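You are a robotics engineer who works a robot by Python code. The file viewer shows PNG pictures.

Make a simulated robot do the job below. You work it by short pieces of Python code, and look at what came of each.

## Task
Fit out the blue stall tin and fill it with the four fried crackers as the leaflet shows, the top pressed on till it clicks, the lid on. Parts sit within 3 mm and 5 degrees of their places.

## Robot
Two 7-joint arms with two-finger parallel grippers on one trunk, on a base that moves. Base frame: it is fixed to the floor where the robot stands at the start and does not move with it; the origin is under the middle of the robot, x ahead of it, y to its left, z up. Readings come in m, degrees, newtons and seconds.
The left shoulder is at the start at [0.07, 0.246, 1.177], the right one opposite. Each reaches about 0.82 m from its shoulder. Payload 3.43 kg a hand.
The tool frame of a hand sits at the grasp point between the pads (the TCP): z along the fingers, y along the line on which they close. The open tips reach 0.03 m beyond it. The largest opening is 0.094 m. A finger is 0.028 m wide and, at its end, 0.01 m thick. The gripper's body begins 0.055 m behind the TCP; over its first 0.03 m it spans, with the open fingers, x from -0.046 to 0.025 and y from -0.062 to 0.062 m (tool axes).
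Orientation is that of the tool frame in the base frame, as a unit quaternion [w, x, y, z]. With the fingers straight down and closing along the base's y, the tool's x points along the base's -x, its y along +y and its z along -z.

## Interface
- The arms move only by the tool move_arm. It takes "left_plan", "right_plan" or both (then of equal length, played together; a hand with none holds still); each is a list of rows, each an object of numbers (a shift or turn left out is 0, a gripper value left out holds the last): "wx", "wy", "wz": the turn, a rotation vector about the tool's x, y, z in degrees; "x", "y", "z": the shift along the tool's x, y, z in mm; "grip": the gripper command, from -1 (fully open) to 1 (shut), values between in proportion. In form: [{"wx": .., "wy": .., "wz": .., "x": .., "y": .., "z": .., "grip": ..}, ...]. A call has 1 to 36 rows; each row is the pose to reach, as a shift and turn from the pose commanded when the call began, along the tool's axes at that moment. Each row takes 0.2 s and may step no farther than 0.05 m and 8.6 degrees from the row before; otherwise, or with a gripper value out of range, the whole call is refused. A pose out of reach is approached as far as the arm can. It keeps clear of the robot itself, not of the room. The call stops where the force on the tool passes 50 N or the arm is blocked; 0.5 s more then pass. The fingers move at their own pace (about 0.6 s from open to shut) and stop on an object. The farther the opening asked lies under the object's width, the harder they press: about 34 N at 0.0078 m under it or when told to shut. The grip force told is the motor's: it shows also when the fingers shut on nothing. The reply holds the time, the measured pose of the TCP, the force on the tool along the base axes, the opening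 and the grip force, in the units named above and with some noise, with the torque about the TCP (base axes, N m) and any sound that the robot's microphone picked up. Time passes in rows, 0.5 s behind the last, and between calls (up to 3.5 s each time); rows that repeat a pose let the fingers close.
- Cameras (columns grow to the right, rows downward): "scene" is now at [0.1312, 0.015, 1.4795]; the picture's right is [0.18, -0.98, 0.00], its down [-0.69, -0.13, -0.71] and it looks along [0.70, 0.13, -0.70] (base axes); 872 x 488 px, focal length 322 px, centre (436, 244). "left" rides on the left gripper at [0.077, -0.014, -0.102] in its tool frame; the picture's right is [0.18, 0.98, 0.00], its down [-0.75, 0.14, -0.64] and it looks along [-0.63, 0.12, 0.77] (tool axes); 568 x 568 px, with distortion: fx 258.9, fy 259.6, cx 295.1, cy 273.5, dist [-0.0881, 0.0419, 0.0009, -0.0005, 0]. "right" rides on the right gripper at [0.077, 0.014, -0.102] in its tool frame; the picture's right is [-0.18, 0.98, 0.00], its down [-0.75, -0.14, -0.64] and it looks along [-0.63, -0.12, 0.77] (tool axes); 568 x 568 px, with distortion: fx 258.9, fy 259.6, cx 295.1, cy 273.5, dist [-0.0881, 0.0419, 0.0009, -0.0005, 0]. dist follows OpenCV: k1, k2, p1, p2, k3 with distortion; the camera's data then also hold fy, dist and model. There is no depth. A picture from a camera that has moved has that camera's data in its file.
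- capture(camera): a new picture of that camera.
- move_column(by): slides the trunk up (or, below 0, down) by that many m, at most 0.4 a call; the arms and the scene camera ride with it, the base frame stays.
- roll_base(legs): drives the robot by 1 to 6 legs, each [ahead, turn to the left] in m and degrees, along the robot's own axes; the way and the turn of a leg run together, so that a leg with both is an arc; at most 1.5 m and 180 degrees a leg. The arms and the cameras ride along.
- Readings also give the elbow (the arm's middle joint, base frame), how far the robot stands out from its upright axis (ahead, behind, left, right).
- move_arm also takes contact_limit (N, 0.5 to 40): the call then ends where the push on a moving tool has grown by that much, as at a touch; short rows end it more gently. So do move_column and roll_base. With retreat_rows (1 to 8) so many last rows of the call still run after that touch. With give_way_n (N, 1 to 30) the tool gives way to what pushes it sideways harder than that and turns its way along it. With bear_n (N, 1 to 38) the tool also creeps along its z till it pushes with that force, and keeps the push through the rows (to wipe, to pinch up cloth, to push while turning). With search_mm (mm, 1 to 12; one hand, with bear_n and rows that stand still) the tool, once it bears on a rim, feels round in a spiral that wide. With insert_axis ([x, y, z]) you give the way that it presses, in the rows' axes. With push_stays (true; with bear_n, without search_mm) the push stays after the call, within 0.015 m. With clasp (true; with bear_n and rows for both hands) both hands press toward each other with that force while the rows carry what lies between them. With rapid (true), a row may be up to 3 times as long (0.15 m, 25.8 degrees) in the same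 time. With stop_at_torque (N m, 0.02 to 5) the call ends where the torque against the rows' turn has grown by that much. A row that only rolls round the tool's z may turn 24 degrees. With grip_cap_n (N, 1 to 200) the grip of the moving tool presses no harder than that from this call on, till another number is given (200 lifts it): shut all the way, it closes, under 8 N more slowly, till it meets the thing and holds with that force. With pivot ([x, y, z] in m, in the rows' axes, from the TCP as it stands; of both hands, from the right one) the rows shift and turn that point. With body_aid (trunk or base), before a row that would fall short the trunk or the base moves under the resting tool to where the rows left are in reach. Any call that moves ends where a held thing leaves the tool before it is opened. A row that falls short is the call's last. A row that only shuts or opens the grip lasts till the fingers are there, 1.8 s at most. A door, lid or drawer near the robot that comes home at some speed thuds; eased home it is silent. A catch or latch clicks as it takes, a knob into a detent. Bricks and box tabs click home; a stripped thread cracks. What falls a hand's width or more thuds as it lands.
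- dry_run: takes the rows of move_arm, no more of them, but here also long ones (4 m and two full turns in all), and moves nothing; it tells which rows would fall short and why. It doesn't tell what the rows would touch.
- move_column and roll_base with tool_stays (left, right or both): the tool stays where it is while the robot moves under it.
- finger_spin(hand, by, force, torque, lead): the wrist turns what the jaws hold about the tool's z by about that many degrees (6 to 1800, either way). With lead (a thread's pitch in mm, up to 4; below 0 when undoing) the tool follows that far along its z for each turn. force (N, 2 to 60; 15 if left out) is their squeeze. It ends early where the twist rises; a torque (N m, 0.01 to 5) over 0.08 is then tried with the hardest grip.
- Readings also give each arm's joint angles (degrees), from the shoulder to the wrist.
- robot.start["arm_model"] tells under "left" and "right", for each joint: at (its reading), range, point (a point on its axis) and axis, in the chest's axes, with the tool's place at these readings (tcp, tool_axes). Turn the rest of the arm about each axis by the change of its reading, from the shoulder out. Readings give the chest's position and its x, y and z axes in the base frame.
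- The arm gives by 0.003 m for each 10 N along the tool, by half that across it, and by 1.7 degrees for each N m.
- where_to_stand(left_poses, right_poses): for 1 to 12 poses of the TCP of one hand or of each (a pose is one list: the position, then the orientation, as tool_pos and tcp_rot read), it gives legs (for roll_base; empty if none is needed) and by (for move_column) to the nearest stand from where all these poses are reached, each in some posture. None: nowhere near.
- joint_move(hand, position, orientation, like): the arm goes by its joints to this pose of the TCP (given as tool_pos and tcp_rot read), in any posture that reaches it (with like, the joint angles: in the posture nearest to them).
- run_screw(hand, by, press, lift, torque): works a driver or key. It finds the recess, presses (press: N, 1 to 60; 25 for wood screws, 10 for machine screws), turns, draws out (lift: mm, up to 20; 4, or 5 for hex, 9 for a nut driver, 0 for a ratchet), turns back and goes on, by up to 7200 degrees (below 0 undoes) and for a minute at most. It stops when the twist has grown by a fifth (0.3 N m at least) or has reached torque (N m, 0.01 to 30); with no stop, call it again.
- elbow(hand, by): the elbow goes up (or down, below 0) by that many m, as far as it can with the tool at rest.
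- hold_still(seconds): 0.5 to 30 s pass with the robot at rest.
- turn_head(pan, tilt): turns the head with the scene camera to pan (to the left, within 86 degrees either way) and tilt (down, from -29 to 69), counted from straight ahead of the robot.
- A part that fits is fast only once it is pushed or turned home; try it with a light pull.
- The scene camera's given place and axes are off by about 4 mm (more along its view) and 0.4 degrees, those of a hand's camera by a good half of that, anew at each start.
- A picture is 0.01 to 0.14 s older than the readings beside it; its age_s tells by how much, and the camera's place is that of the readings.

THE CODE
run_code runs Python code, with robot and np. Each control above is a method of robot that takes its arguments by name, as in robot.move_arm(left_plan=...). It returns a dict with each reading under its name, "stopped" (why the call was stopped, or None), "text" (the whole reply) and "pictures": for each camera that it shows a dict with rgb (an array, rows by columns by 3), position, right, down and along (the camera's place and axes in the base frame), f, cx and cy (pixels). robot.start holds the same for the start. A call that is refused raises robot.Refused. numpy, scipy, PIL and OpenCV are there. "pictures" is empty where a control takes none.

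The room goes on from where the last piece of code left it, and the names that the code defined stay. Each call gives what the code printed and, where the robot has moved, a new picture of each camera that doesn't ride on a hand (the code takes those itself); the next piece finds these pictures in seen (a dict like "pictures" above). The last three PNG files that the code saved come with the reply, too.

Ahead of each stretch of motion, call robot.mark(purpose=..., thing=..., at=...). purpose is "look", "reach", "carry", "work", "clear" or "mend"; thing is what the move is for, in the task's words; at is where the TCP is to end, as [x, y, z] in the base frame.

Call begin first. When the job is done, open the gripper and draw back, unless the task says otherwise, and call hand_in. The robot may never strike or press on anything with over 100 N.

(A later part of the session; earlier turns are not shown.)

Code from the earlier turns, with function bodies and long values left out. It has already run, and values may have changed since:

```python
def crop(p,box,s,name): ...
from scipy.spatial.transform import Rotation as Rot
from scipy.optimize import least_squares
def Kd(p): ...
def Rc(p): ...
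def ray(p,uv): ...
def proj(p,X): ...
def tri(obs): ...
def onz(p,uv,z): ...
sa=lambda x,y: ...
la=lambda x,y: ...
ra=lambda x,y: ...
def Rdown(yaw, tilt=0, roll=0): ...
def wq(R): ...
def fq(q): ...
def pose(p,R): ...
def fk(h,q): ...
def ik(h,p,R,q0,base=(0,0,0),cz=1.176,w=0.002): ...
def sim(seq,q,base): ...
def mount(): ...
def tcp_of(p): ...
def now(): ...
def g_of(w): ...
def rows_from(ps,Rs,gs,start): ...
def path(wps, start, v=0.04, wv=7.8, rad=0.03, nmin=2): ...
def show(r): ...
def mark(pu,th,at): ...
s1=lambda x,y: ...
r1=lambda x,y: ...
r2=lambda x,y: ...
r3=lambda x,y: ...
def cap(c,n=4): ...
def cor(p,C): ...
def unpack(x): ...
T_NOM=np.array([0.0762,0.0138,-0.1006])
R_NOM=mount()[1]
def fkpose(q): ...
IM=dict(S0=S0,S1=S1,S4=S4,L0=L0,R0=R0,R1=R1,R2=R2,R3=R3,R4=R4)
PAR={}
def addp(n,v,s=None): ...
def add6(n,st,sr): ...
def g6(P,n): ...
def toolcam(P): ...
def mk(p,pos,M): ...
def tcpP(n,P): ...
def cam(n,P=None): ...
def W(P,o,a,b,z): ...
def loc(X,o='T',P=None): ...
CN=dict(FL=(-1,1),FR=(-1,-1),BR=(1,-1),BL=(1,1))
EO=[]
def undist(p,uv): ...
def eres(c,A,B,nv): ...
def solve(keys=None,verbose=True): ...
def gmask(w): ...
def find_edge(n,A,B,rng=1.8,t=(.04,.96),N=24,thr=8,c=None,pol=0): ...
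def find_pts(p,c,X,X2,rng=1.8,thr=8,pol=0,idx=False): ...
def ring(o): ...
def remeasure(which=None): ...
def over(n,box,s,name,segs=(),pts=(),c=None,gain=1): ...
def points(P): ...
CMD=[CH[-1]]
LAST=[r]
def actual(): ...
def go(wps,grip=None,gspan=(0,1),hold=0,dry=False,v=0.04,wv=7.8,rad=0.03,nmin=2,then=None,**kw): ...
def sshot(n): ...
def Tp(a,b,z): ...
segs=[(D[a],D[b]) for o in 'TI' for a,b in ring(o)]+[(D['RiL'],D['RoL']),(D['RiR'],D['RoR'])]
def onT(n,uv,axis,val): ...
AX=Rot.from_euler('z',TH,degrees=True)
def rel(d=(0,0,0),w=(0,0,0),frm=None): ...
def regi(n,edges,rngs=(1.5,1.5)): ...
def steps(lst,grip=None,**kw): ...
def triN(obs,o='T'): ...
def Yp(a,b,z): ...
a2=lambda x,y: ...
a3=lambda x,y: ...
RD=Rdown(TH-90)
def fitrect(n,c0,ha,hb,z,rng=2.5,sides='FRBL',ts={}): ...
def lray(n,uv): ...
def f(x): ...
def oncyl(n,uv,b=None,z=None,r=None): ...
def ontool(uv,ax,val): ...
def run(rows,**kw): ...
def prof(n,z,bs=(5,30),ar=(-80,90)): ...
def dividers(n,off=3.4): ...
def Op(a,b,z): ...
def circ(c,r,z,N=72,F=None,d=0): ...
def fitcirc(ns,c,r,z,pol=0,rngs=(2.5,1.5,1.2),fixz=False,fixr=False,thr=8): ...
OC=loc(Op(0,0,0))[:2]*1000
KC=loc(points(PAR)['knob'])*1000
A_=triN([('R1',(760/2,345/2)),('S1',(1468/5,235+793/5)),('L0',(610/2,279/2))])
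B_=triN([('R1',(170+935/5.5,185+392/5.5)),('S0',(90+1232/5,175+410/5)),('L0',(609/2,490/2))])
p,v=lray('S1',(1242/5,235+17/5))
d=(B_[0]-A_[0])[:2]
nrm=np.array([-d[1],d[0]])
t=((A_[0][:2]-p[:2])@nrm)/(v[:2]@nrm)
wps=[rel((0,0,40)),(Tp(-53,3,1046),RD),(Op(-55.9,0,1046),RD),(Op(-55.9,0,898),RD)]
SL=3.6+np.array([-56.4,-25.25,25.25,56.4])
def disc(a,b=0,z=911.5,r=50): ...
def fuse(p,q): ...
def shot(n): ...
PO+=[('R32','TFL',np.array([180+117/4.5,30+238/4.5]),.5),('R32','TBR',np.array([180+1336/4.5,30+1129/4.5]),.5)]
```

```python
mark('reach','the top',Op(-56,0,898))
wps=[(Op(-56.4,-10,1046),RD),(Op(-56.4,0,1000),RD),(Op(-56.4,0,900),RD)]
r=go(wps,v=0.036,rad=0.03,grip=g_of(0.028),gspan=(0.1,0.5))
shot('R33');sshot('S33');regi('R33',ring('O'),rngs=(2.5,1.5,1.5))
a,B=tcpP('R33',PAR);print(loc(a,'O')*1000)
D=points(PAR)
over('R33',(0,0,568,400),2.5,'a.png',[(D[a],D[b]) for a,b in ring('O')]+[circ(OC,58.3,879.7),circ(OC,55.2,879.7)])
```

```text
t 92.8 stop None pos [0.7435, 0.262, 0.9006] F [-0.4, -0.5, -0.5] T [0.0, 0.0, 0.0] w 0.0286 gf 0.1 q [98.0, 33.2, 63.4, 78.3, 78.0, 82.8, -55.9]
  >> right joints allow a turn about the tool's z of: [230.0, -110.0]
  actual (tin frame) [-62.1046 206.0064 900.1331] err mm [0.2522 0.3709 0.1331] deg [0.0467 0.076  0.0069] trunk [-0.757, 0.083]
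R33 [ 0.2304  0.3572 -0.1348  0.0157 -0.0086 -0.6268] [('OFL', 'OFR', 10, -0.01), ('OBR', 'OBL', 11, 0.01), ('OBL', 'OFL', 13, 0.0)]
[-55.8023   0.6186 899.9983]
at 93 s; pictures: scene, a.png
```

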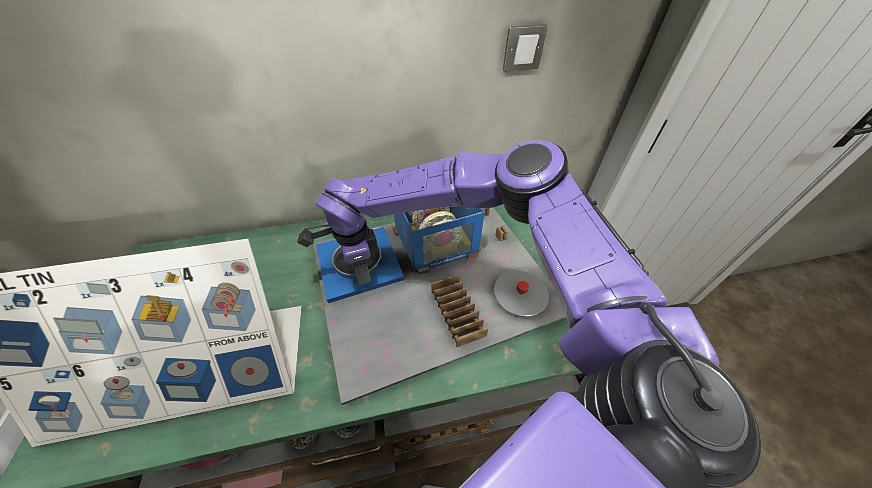

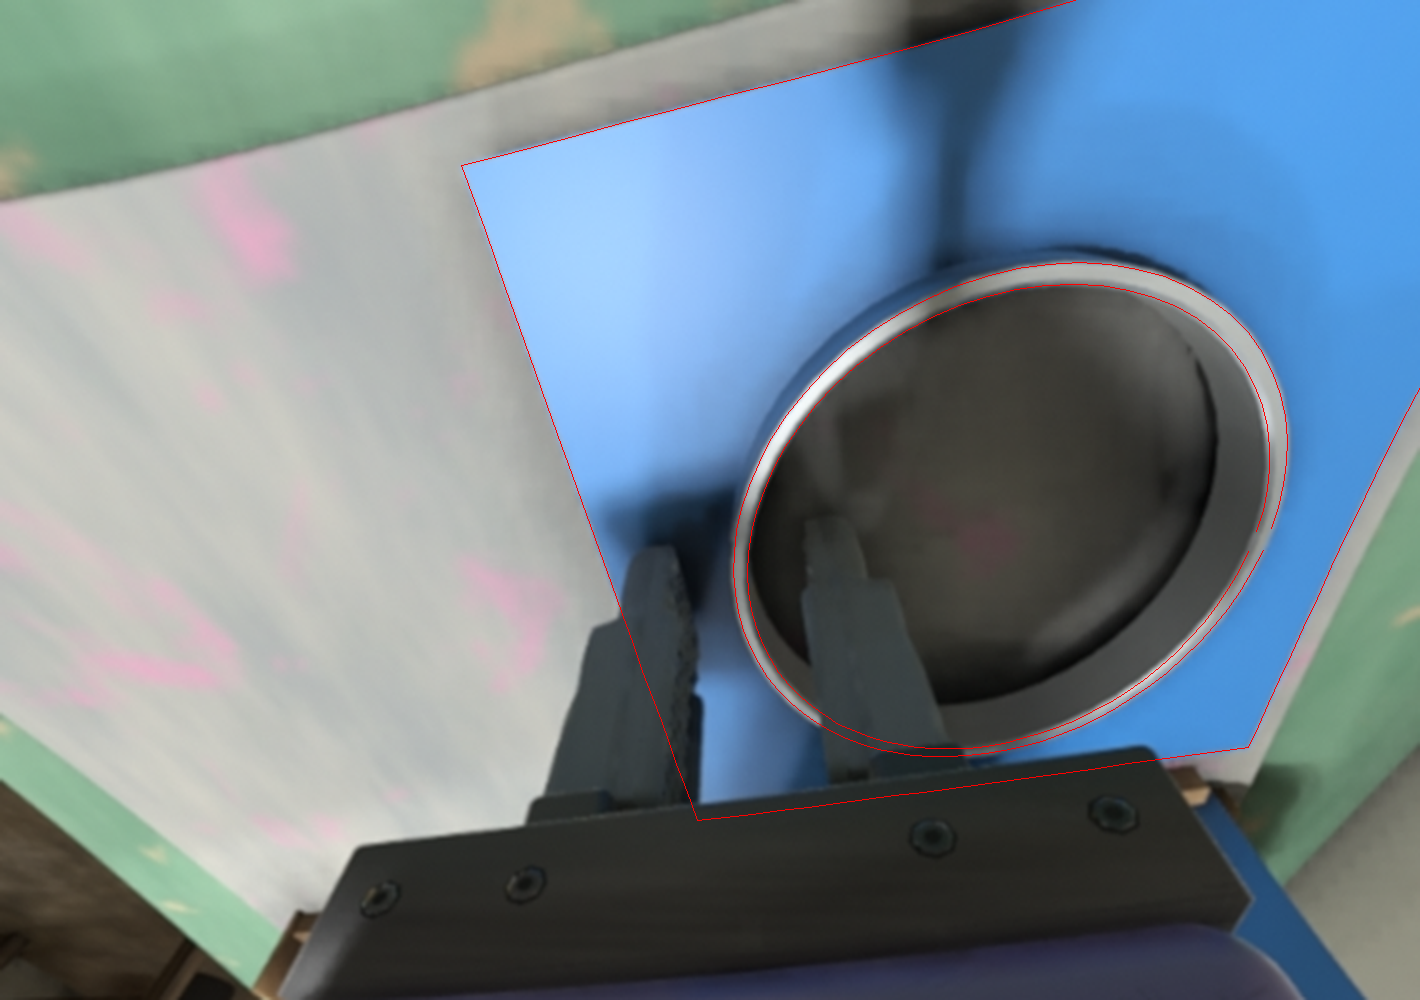

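```python
r=steps([(0,-0.5,-2.4),(0,-0.5,-2.4),(0,-0.5,-2.4)],grip=[g_of(0.02),g_of(0.012),1.0],grip_cap_n=200)
shot('R34')
mark('carry','the top',Tp(-56,0,1026))
r=go([rel((0,0,28))],v=0.02,hold=1)
shot('R35');sshot('S35')
crop(IM['R35'],(0,0,568,400),2.5,'a.png');crop(IM['S35'],(295,200,425,310),9,'b.png')
```

```text
t 93.9 stop None pos [0.7432, 0.2616, 0.8972] F [0.1, 0.4, 0.3] T [0.02, 0.01, 0.08] w 0.0042 gf 33.8 q [97.8, 33.3, 63.3, 78.4, 78.0, 82.5, -55.8]
  >> right_mean force: [-0.03, -0.22, 0.51]
  >> right joints allow a turn about the tool's z of: [230.0, -110.0]
  actual (tin frame) [-62.4604 205.3869 897.2103] err mm [-0.1031  0.2512 -0.3897] deg [0.0874 0.0971 0.0959] trunk [-0.757, 0.083]
t 95.2 stop None pos [0.7432, 0.2603, 0.9261] F [0.2, -0.2, -1.2] T [-0.04, 0.08, -0.03] w 0.0042 gf 33.5 q [101.1, 34.0, 63.5, 79.5, 78.6, 85.6, -57.1]
  >> right joints allow a turn about the tool's z of: [230.0, -110.0]
  actual (tin frame) [-62.122  204.8085 926.2802] err mm [ 0.2357 -0.327   0.6802] deg [ 0.0694  0.0588 -0.0472] trunk [-0.757, 0.083]
at 95 s; pictures: scene, a.png, b.png
```

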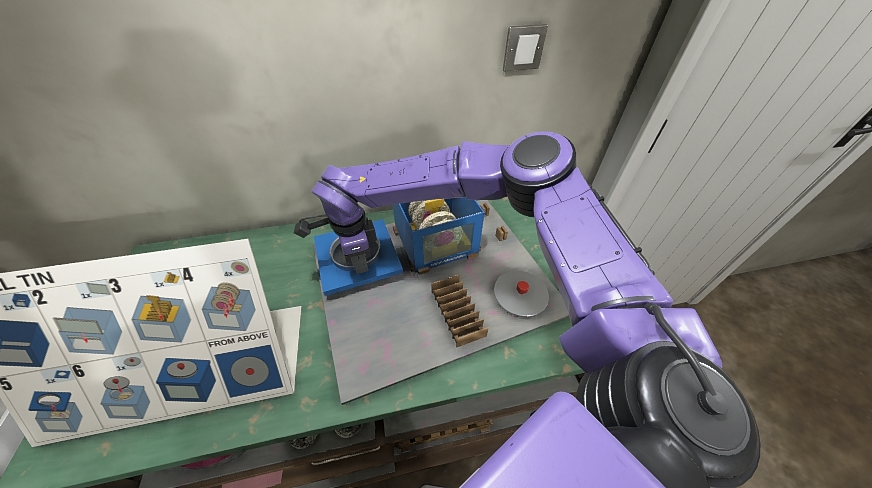

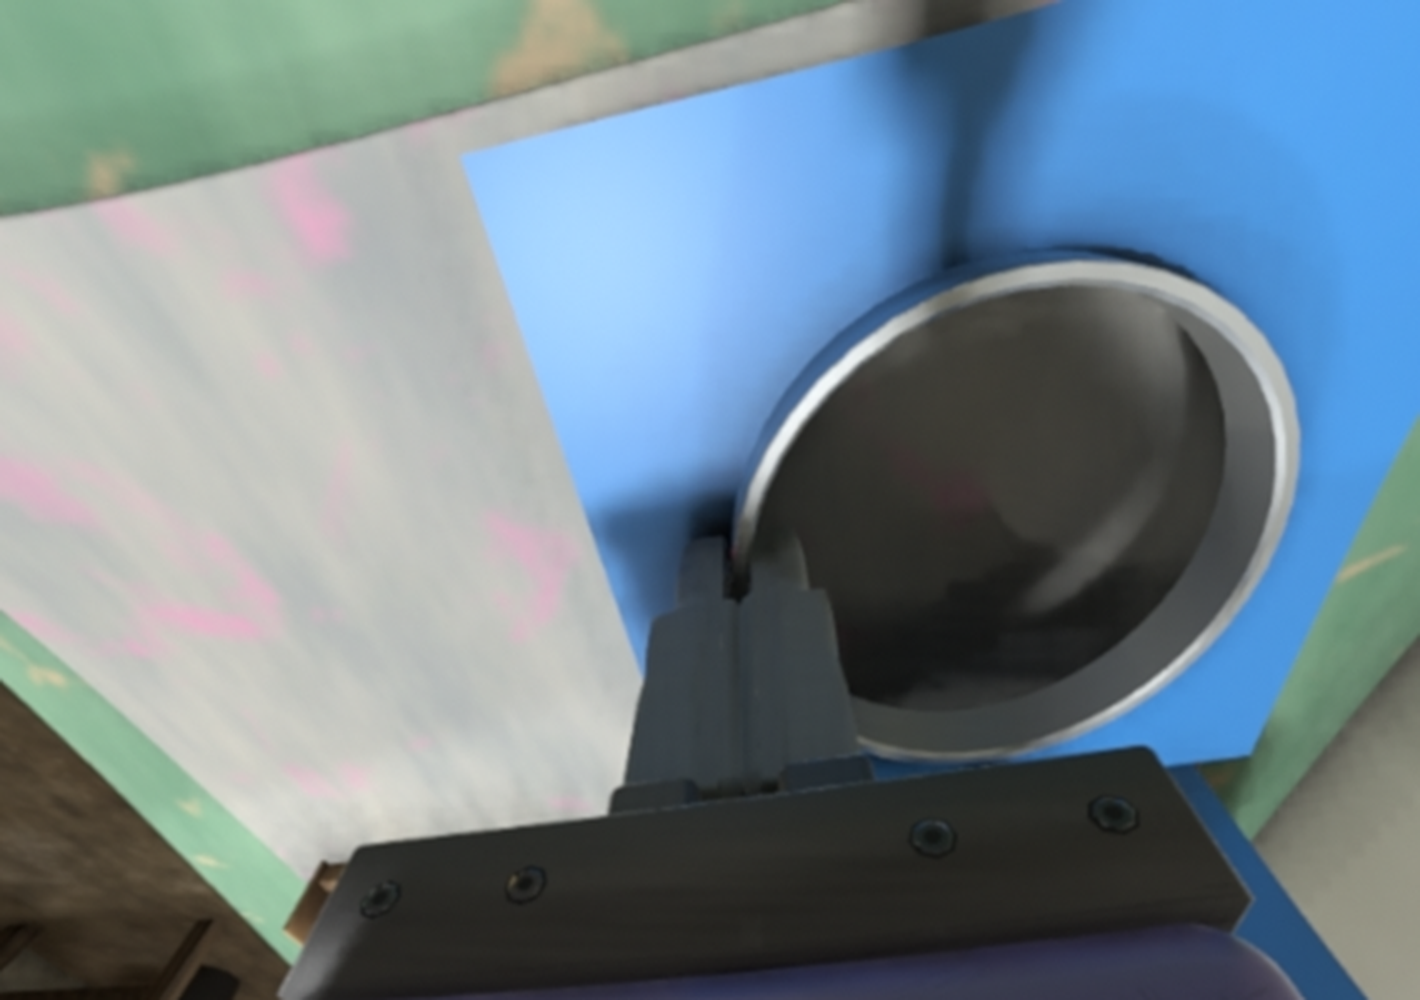

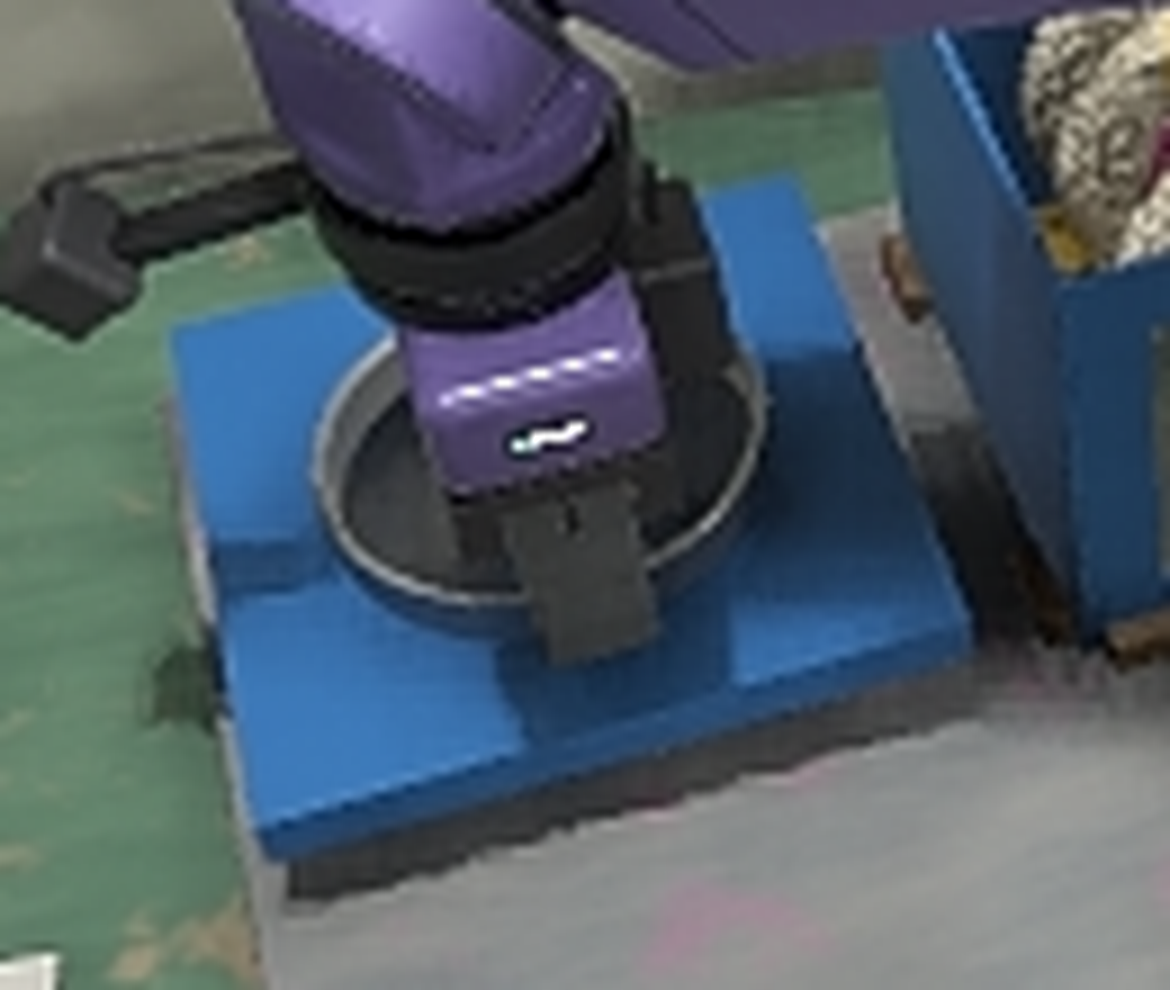

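```python
# 6-dof pose of a held thing in the tool frame; object frame = tin axes, origin at plate-top centre
def top_model():
    X=[];T=[];pol=[];h=.0891
    for (k0,k1) in (('FL','FR'),('FR','BR'),('BR','BL'),('BL','FL')):
        A=np.r_[np.array(CN[k0])*h,0];B=np.r_[np.array(CN[k1])*h,0]
        for t in np.linspace(.02,.98,50):X.append(A+(B-A)*t);T.append((B-A)/2/h);pol.append(0)
    for rr,pl in ((.0585,-1),(.0552,1)):
        for t in np.linspace(0,2*np.pi,60,endpoint=False):X.append([rr*np.cos(t),rr*np.sin(t),.0147]);T.append([-np.sin(t),np.cos(t),0]);pol.append(pl)
    return np.array(X),np.array(T),np.array(pol)
def fitpose(n,c,model,t0,R0_,rngs=(5,3,1.5,1.5),sig=None):
    X,T,pol=model;x=np.zeros(6);p=IM[n]
    def tr(x,Y): return t0+x[:3]+(R0_*Rot.from_rotvec(x[3:])).apply(Y)
    for rng in rngs:
        U=[];I=[]
        for pl in set(pol):
            ii=np.where(pol==pl)[0];u,j=find_pts(p,c,tr(x,X[ii]),tr(x,X[ii]+T[ii]*1e-4),rng=rng,pol=pl,idx=True,thr=5)
            if len(j):U+=list(u);I+=list(ii[j])
        U=np.array(U);d=proj(c,tr(x,X[I]+T[I]*1e-4))-proj(c,tr(x,X[I]));d/=np.linalg.norm(d,axis=1)[:,None];nr=np.stack([-d[:,1],d[:,0]],1)
        f=lambda x:np.r_[((proj(c,tr(x,X[I]))-U)*nr).sum(1),[] if sig is None else 0.4*x/sig]
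        s=least_squares(f,x,loss='soft_l1',f_scale=.4,x_scale=1e-3);x=s.x
    print(n,len(I),'med res',np.median(abs(s.fun)).round(2),'d(mm,obj axes)',R0_.inv().apply(x[:3])*1000,'rot',np.degrees(x[3:]))
    return t0+x[:3],R0_*Rot.from_rotvec(x[3:])
TM=top_model();Rto=RD.inv()*AX;tto=np.array([0,.056,.0322])
H34=fitpose('R34',cam('tool'),TM,tto,Rto);H35=fitpose('R35',cam('tool'),TM,tto,Rto)
def tcp_for(H,p,R=AX):
    Rt=R*H[1].inv();return np.array(p)-Rt.apply(H[0]),Rt
g=tcp_for(H35,Tp(0,0,1012));print(loc(g[0])*1000,AX.inv().apply(np.degrees((g[1]*RD.inv()).as_rotvec())))
```

```text
R34 136 med res 0.17 d(mm,obj axes) [-0.1278 -0.2032 -0.3545] rot [-0.009  -0.3776 -0.3834]
R35 137 med res 0.2 d(mm,obj axes) [-0.1307 -0.3295 -0.4732] rot [ 0.0245 -0.2558 -0.4964]
[ -55.7237   -0.1024 1044.9223] [-0.0245  0.2558  0.4964]
at 95 s; pictures: none, as the robot has not moved
```

```python
H33=fitpose('R33',cam('tool'),TM,tto+[0,0,.0025],Rto)
a,B=tcpP('R33',PAR);bias=B*H33[1]*AX.inv();print('before pinch',loc(a+B.apply(H33[0]),'O')*1000,AX.inv().apply(np.degrees(bias.as_rotvec())))
g=tcp_for(H35,Tp(-0.7,0.1,1012),Rot.from_rotvec(bias.as_rotvec()*0.7)*AX);print(loc(g[0])*1000,AX.inv().apply(np.degrees((g[1]*RD.inv()).as_rotvec())))
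wps=[(Op(-56.4,-0.5,1068),RD),(g[0]+[0,0,0.023],g[1]),g]
go(wps,dry=True,rad=0.016,v=0.03)
r=go(wps,rad=0.016,v=0.03)
shot('R36');sshot('S36')
crop(IM['R36'],(0,0,568,400),2.5,'a.png');crop(IM['S36'],(380,150,510,280),9,'b.png')
```

```text
R33 154 med res 0.19 d(mm,obj axes) [-0.4871 -0.6164 -0.4121] rot [ 0.022  -0.4635  0.0323]
before pinch [ -0.3359   0.0033 864.8129] [ 0.0693 -0.3883  0.0031]
[ -56.5793   -0.0322 1044.6575] [ 0.0228 -0.0162  0.4986]
15 every row is in reach
[[-62.0, 205.0, 935.0], [-62.0, 205.0, 957.0], [-62.0, 205.0, 986.0], [-62.0, 205.0, 1014.0], [-62.0, 205.0, 1043.0], [-62.0, 199.0, 1065.0], [-61.0, 173.0, 1068.0], [-61.0, 144.0, 1068.0], [-60.0, 116.0, 1068.0], [-59.0, 87.0, 1068.0], [-58.0, 58.0, 1068.0], [-57.0, 30.0, 1068.0], [-57.0, 5.0, 1064.0], [-57.0, -0.0, 1051.0], [-57.0, -0.0, 1045.0]]
t 98.7 stop None pos [0.8237, 0.0716, 1.0447] F [-0.3, 0.3, -1.0] T [-0.02, 0.06, 0.03] w 0.0042 gf 33.8 q [124.7, 62.2, 54.0, 89.4, 73.0, 103.7, -84.8]
  >> right joints allow a turn about the tool's z of: [260.0, -80.0]
  actual (tin frame) [ -56.6742   -0.2861 1044.6607] err mm [-0.0947 -0.2539  0.0032] deg [-0.0023  0.0473 -0.0142] trunk [-0.757, 0.083]
at 99 s; pictures: scene, a.png, b.png
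```

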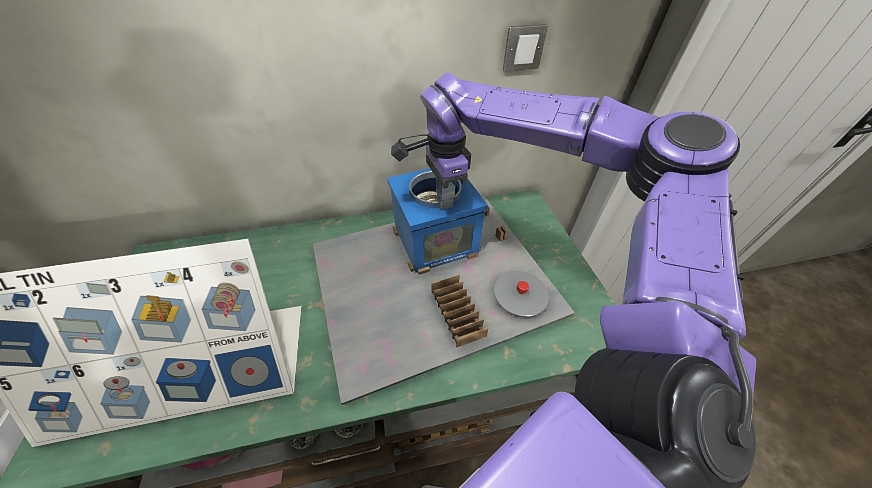

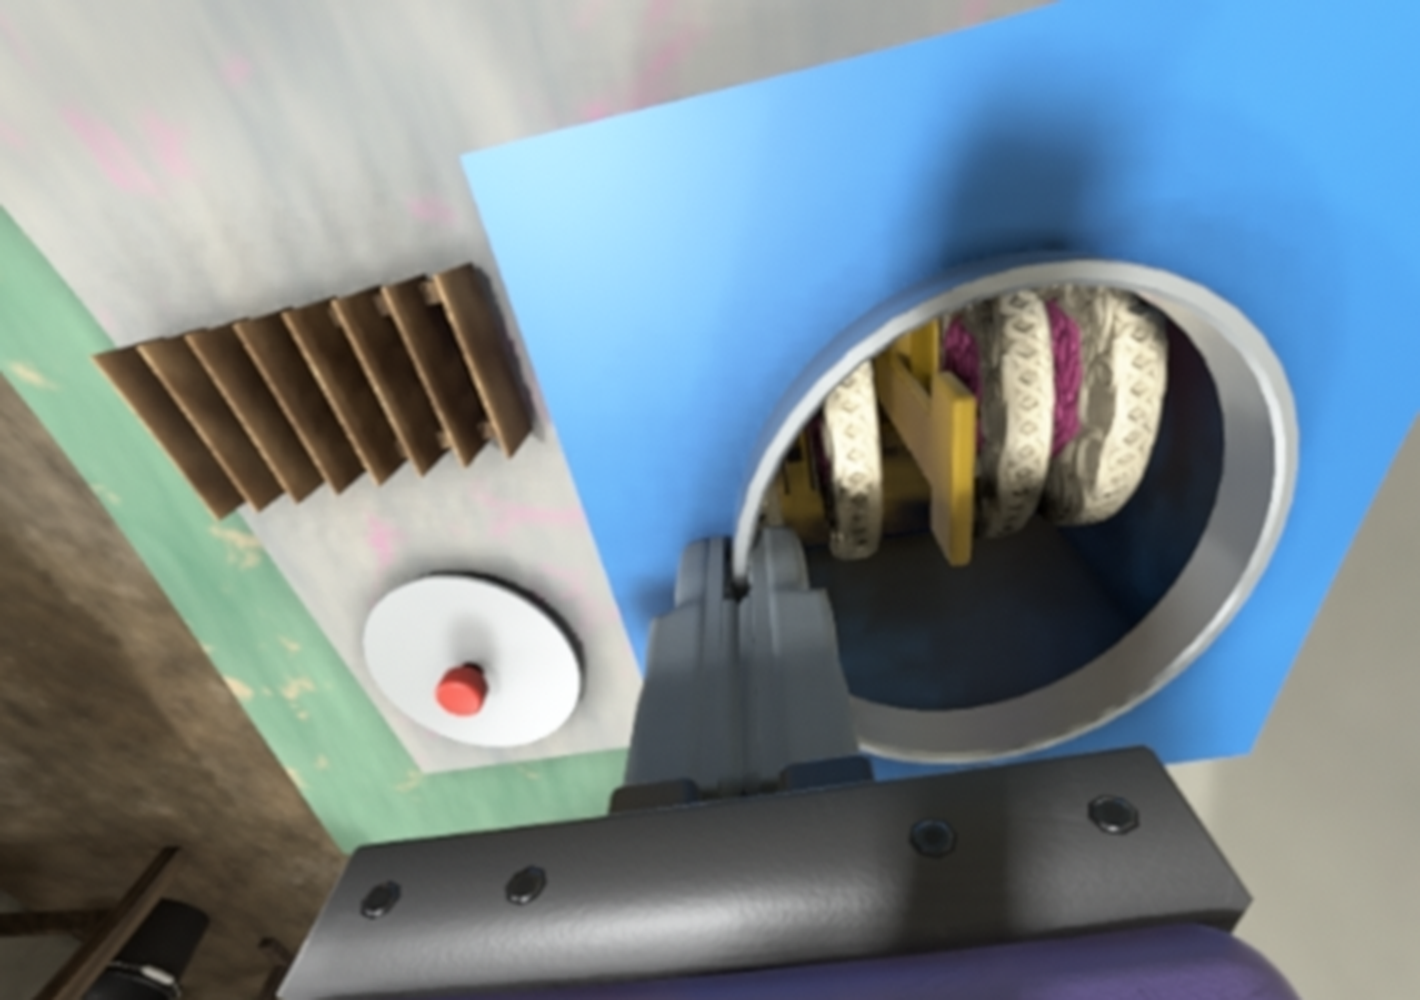

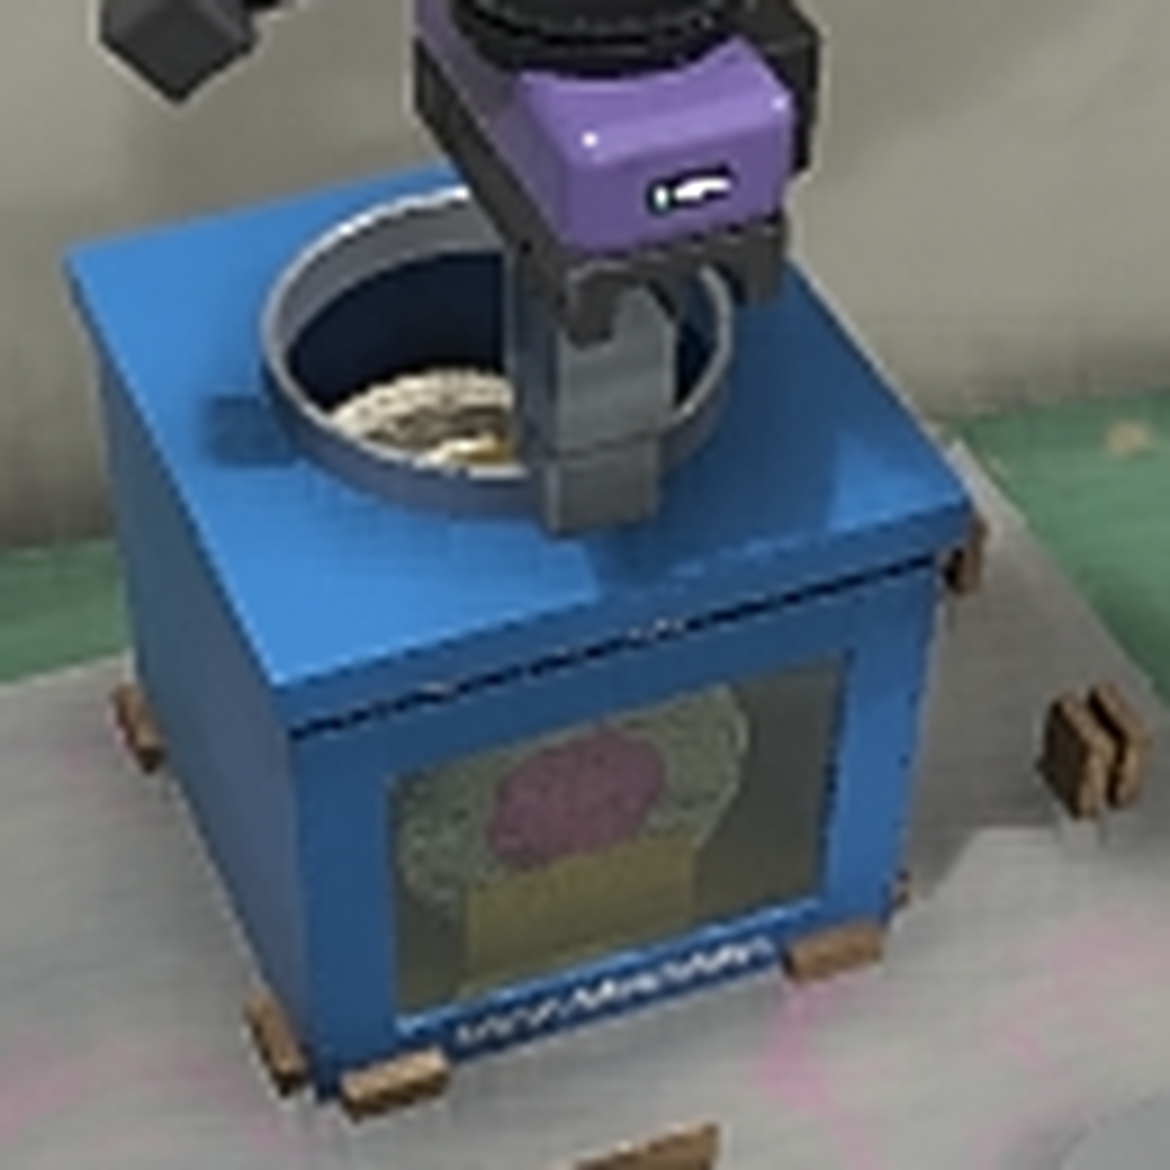

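```python
H36=fitpose('R36',cam('tool'),TM,tto,Rto)
a,B=tcpP('R36',PAR);print('top',loc(a+B.apply(H36[0]))*1000,AX.inv().apply(np.degrees((B*H36[1]*AX.inv()).as_rotvec())))
def handle(n):
    o=[]
    for A,B,k,t in ((Tp(6.1,22,983),Tp(6.1,-22,983),0,(0,1)),(Tp(1.5,-23.5,983),Tp(5.7,-23.5,983),1,(.3,.7))):
        o.append(np.median([onT(n,u,2,983)[k] for u in find_edge(n,A,B,rng=2.5,t=t)]))
    return np.array(o)
print(handle('R32'),handle('R36'))
fitrect('S36',(0,0),89.1,89.1,1012,rng=1.5)
```

```text
R36 135 med res 0.19 d(mm,obj axes) [-0.1293 -0.3394 -0.5404] rot [ 0.1286 -0.1896 -0.5173]
top [  -0.8204   -0.1788 1011.8898] [ 0.15   -0.1578 -0.0331]
[  6.3786 -23.2402] [  5.2313 -23.3302]
S36 centre [ 1.8  -0.97] yaw -0.04 grow 0.31 {'F': (36, -0.08), 'R': (34, -0.02), 'B': (33, 0.16), 'L': (40, 0.1)}
at 99 s; pictures: none, as the robot has not moved
```

```python
r=steps([(-0.7,0.3,z) for z in (-2,-4.5,-6.5,-8.5,-11,-13.5,-15.5,-17.5,-19,-20.5,-22)],contact_limit=4)
shot('R37');sshot('S37');H37=fitpose('R37',cam('tool'),TM,tto,Rto)
a,B=tcpP('R37',PAR);print('top',loc(a+B.apply(H37[0]))*1000,AX.inv().apply(np.degrees((B*H37[1]*AX.inv()).as_rotvec())),handle('R37'))
crop(IM['S37'],(380,150,510,280),9,'b.png')
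```

```text
t 101.6 stop stopped in row 11 (right hand): the force on the tool changed by as much as was asked; the commanded pose now lies on the row's line, as far along as the tool got pos [0.8249, 0.0731, 1.0254] F [2.0, 0.5, -0.4] T [0.06, -0.09, 0.0] w 0.0042 gf 34.4 q [122.8, 62.8, 53.9, 90.4, 73.2, 100.7, -82.8]
  >> right joints allow a turn about the tool's z of: [260.0, -90.0]
  >> heard: snap
  >> stopped in row 11 (right hand): the force on the tool changed by as much as was asked; the commanded pose now lies on the row's line, as far along as the tool got
  (CMD on line)
  actual (tin frame) [ -56.4455    0.2801 1025.6171] err mm [0.8336 0.0124 0.4981] deg [ 0.011  -0.1629 -0.0934] trunk [-0.757, 0.083]
R37 135 med res 0.19 d(mm,obj axes) [-0.1153 -0.4247 -0.5645] rot [ 0.1077 -0.0833 -0.5781]
top [ -0.4571   0.2323 993.0275] [ 0.142  -0.262  -0.1728] [  6.033  -22.9272]
at 102 s; pictures: scene, b.png
```

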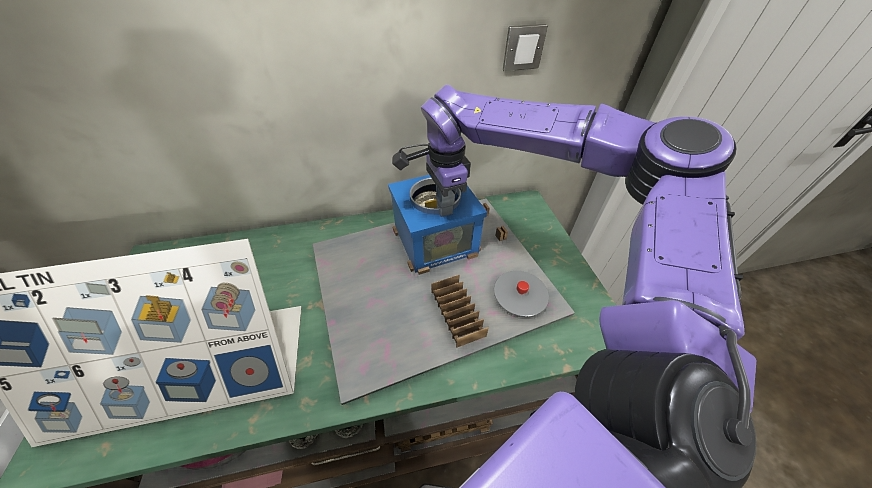

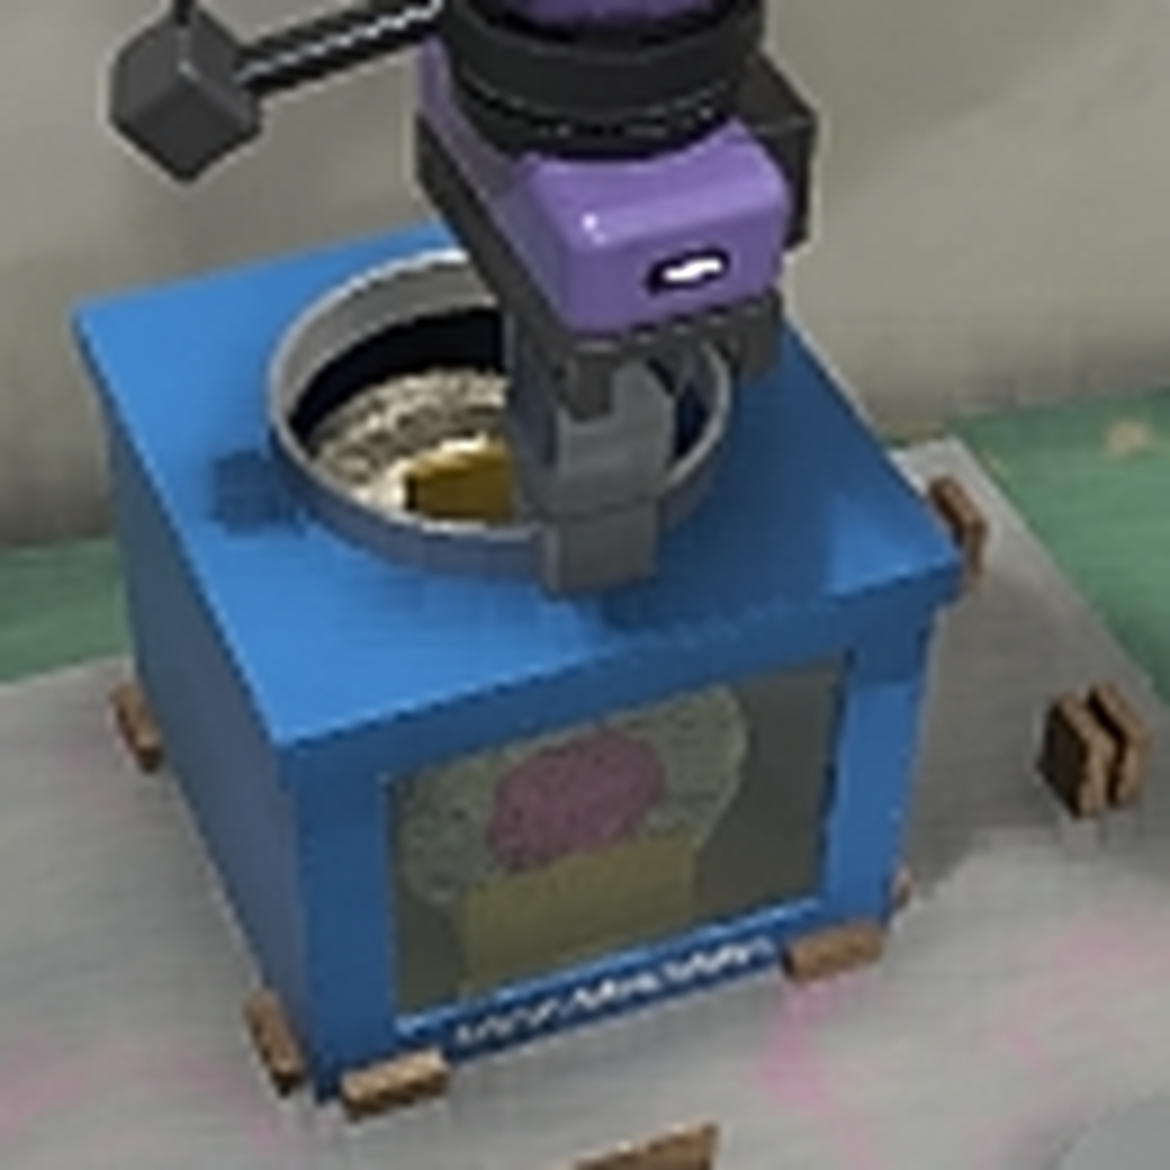

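```python
mark('work','the top',CMD[0][0])
r=steps([(0.2,0,z) for z in (-1.5,-3,-4,-4,-4)])
r=steps([(0,0,z) for z in (2,4,5.2,5.8,5.8,5.8,5.8)])
shot('R38');sshot('S38');H38=fitpose('R38',cam('tool'),TM,tto,Rto)
a,B=tcpP('R38',PAR);print('top',loc(a+B.apply(H38[0]))*1000,AX.inv().apply(np.degrees((B*H38[1]*AX.inv()).as_rotvec())),handle('R38'))
crop(IM['R38'],(0,0,568,400),2.5,'a.png')
```

```text
t 102.7 stop None pos [0.8249, 0.0731, 1.0254] F [3.2, -1.7, 7.2] T [-0.01, 0.04, -0.05] w 0.0042 gf 34.0 q [122.6, 62.7, 54.0, 90.2, 73.3, 100.5, -82.9]
  >> right_mean force: [3.73, -0.77, 6.32]
  >> right joints allow a turn about the tool's z of: [260.0, -90.0]
  actual (tin frame) [ -56.1197    0.3732 1025.4241] err mm [0.9594 0.1057 4.3051] deg [ 0.0428 -0.2159 -0.0409] trunk [-0.757, 0.083]
  !! far from the commanded pose
t 104.2 stop None pos [0.8249, 0.0731, 1.0254] F [0.1, 0.1, -5.0] T [0.13, -0.01, -0.03] w 0.0042 gf 33.9 q [122.8, 62.8, 53.9, 90.4, 73.2, 100.7, -82.9]
  >> right_mean force: [1.34, 0.45, -4.1]
  >> right joints allow a turn about the tool's z of: [260.0, -90.0]
  actual (tin frame) [ -56.4472    0.2901 1025.6247] err mm [ 0.6319  0.0224 -1.2944] deg [ 0.0066 -0.1219 -0.0405] trunk [-0.757, 0.083]
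R38 133 med res 0.19 d(mm,obj axes) [-0.1149 -0.4152 -0.4779] rot [ 0.1199 -0.164  -0.5866]
top [ -0.482    0.301  993.0814] [ 0.1502 -0.3015 -0.1284] [  6.033  -22.8457]
at 104 s; pictures: scene, a.png
```

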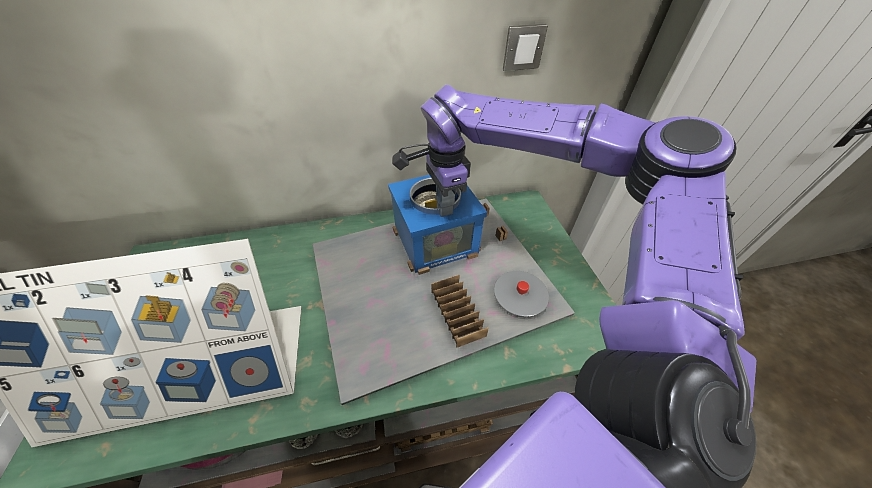

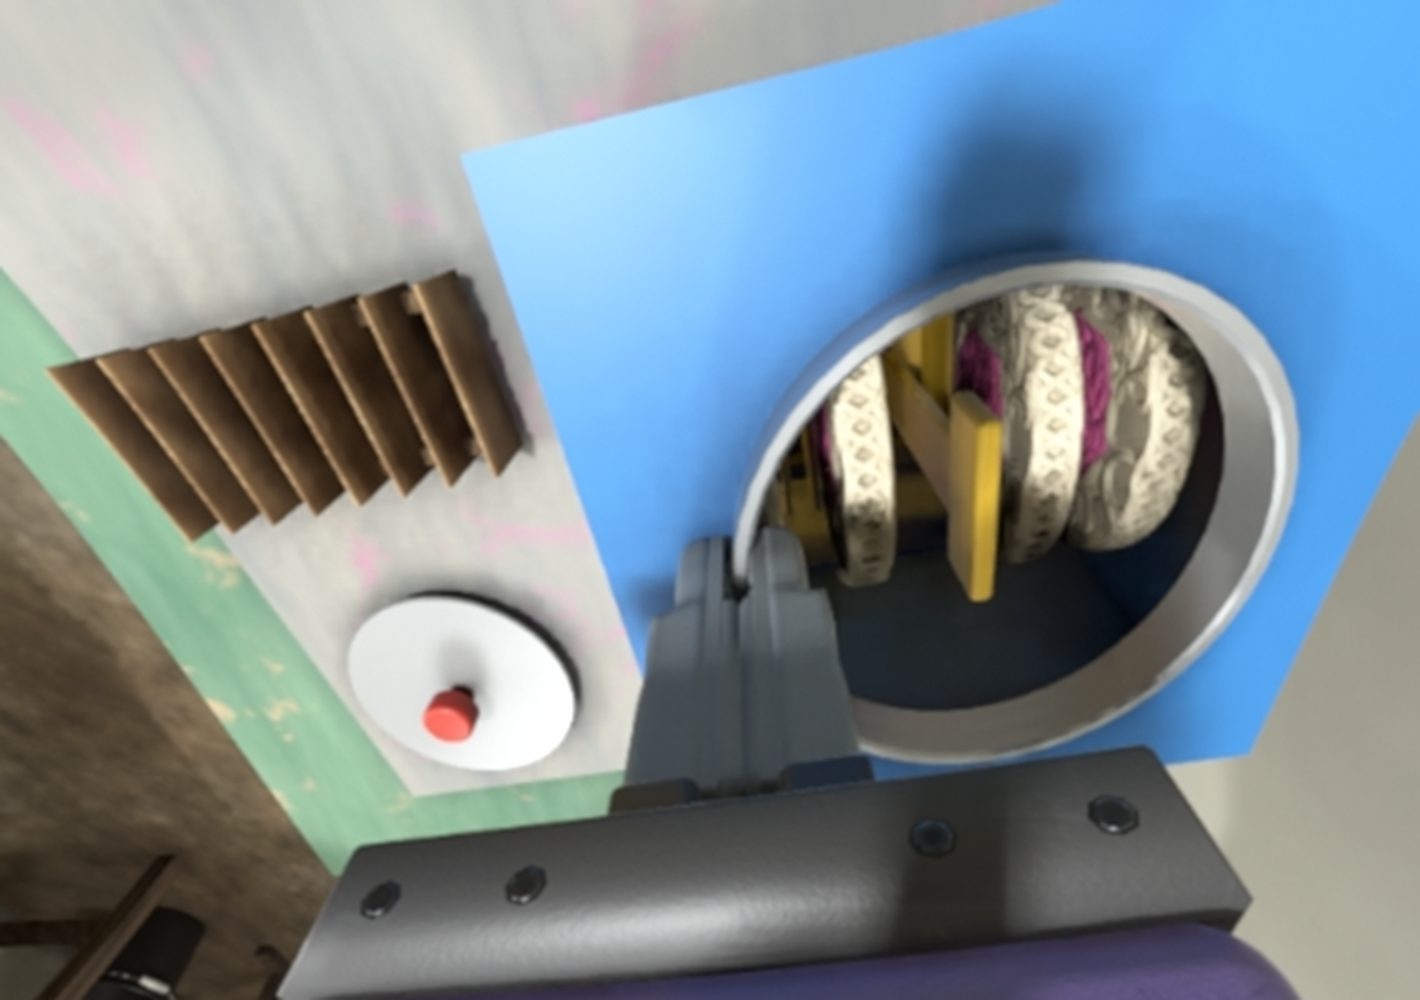

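```python
print(triN([('R31',(100+617/10,250+738/10)),('R13',(70+555/10,250+715/10)),('R3',(735/2.5,728/2.5)),('R1',(158/2,343/2)),('R6',(549/2.5,584/2.5)),('R9',(490/2.5,723/2.5)),('S0',(340+1113/6,150+685/6))]))
xk=fitcirc(['R31','R13','R3','R6','R9','R1','R30','R26','S36'],KC[:2],12.5,885,rngs=(2,1.5,1.2))
xl=fitcirc(['R31','R3','R6','R9','R1','R30','R26','R12','S36'],KC[:2],61,860,rngs=(2.5,1.5,1.2))
over('R31',(100,250,240,340),10,'b.png',[circ(xk,xk[2],xk[3]),circ(xk,xk[2],xk[3]-13),circ(xl,xl[2],xl[3])])
```

```text
(array([-231.9253, -116.705 ,  886.1477]), [array([-0.4, -0.3]), array([ 1.5, -1.5]), array([-0.3,  1. ]), array([-0.1,  0.6]), array([-0.1,  0.4]), array([-0.1,  0.4]), array([-0.1,  0.1])])
[-231.83 -117.32   12.23  886.91] {'R31': (12, 0.24), 'R13': (9, 1.31), 'R3': (68, 0.24), 'R6': (67, 0.22), 'R9': (62, 0.76), 'R1': (68, 0.39), 'R30': (68, 0.2), 'R26': (67, 0.38), 'S36': (72, 0.67)}
[-232.17 -117.65   60.74  861.19] {'R31': (38, 0.56), 'R3': (52, 0.35), 'R6': (66, 0.21), 'R9': (55, 0.59), 'R1': (60, 0.55), 'R30': (49, 0.22), 'R26': (72, 0.31), 'R12': (72, 0.25), 'S36': (72, 0.9)}
at 104 s; pictures: b.png
```

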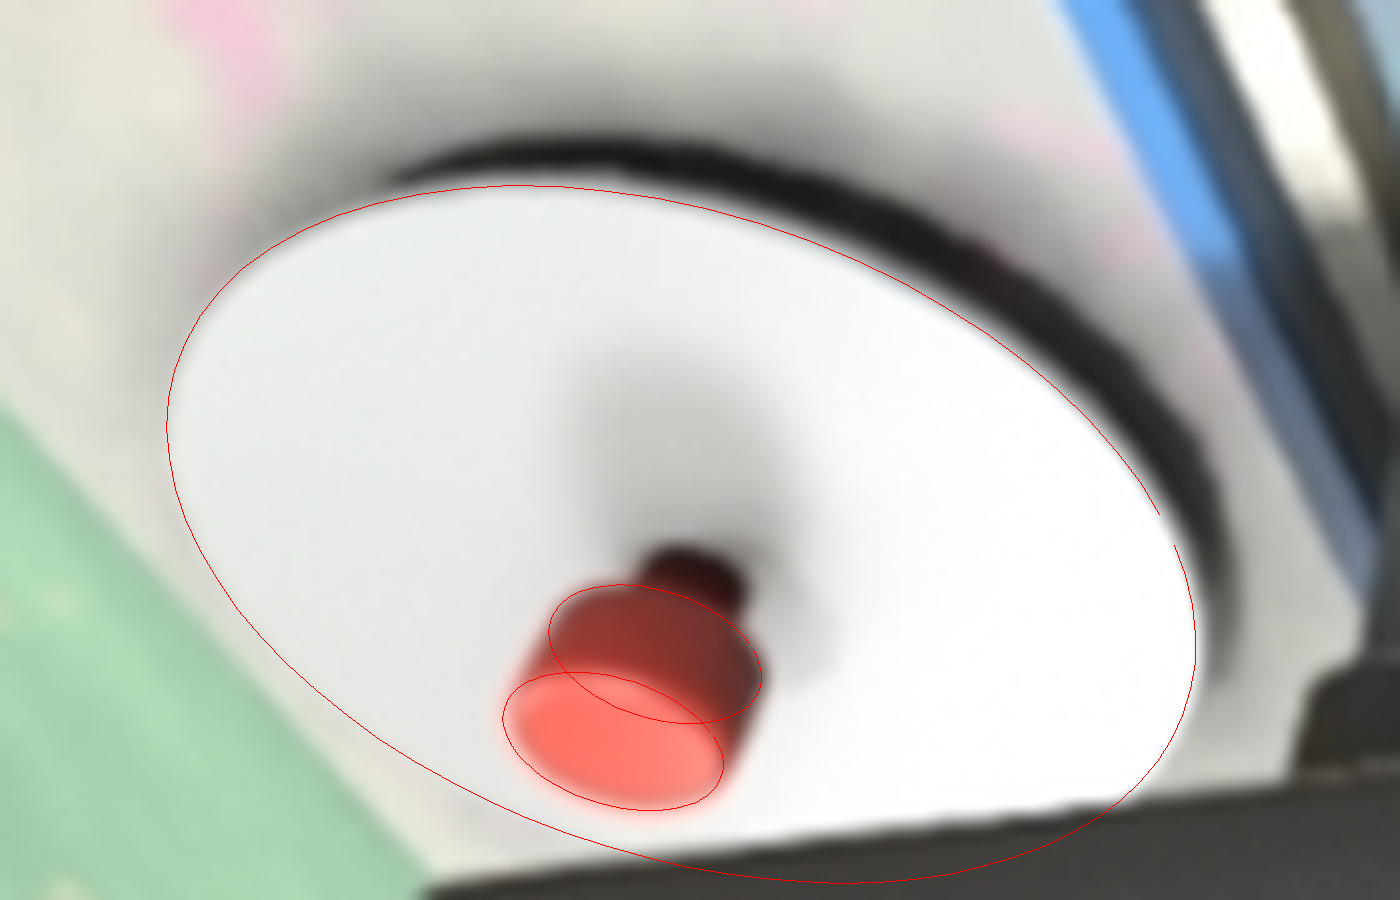

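```python
KA,KB=-232.1,-117.4
wps=[rel((0,0,32)),(Tp(-120,-45,1058),RD),(Tp(KA,KB,975),RD),(Tp(KA,KB,898.5),RD)]
go(wps,v=0.036,rad=0.02,dry=True)
ps,Rs=path(wps,CMD[0],0.036,7.8,0.02)
if 'every row' in robot.dry_run(right_plan=rows_from(ps,Rs,[None]*len(ps),CMD[0]))['text']:
    mark('clear','the top',rel((0,0,32))[0])
    r=steps([(0.3,0,-1.3),(0.3,0,-1)],grip=[g_of(0.02)]*2)
    mark('reach','the lid',Tp(KA,KB,898.5))
    r=go(wps,v=0.036,rad=0.02,grip=g_of(0.046),gspan=(0.2,0.6))
    shot('R39');sshot('S39')
    xl2=fitcirc(['R39'],(KA,KB),60.8,861,fixz=True);xk2=fitcirc(['R39'],(KA,KB),12.3,886.5,fixz=True)
    crop(IM['R39'],(0,0,568,400),2.5,'a.png');crop(IM['S39'],(380,150,510,280),9,'b.png')
```

```text
12 every row is in reach
[[-57.0, 0.0, 1038.0], [-64.0, -5.0, 1056.0], [-90.0, -23.0, 1058.0], [-117.0, -43.0, 1056.0], [-143.0, -60.0, 1041.0], [-167.0, -76.0, 1023.0], [-192.0, -92.0, 1005.0], [-217.0, -107.0, 986.0], [-231.0, -117.0, 962.0], [-232.0, -117.0, 928.0], [-232.0, -117.0, 906.0], [-232.0, -117.0, 899.0]]
t 104.8 stop None pos [0.8227, 0.0727, 1.0272] F [-0.1, 0.1, 0.7] T [-0.02, -0.02, 0.01] w 0.0201 gf 0.1 q [122.9, 62.8, 53.9, 90.3, 73.3, 100.8, -82.9]
  >> right joints allow a turn about the tool's z of: [260.0, -90.0]
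  actual (tin frame) [ -57.2482    0.6437 1027.2251] err mm [-0.4694  0.3754  1.3061] deg [ 0.1547 -0.2217 -0.0898] trunk [-0.757, 0.083]
t 107.6 stop None pos [0.7037, -0.1017, 0.9006] F [-0.6, 0.1, 0.0] T [0.03, 0.02, -0.03] w 0.0451 gf 0.1 q [133.2, 118.6, 41.7, 124.7, 31.1, 115.3, -97.9]
  >> right joints allow a turn about the tool's z of: [320.0, -80.0]
  actual (tin frame) [-232.1935 -117.7866  899.8777] err mm [-0.0932 -0.3867  1.3777] deg [-0.0017  0.0793 -0.04  ] trunk [-0.757, 0.083]
[-232.35 -118.36   61.27  861.  ] {'R39': (50, 0.05)}
[-232.34 -117.74   12.82  886.5 ] {'R39': (54, 0.07)}
at 108 s; pictures: scene, a.png, b.png
```

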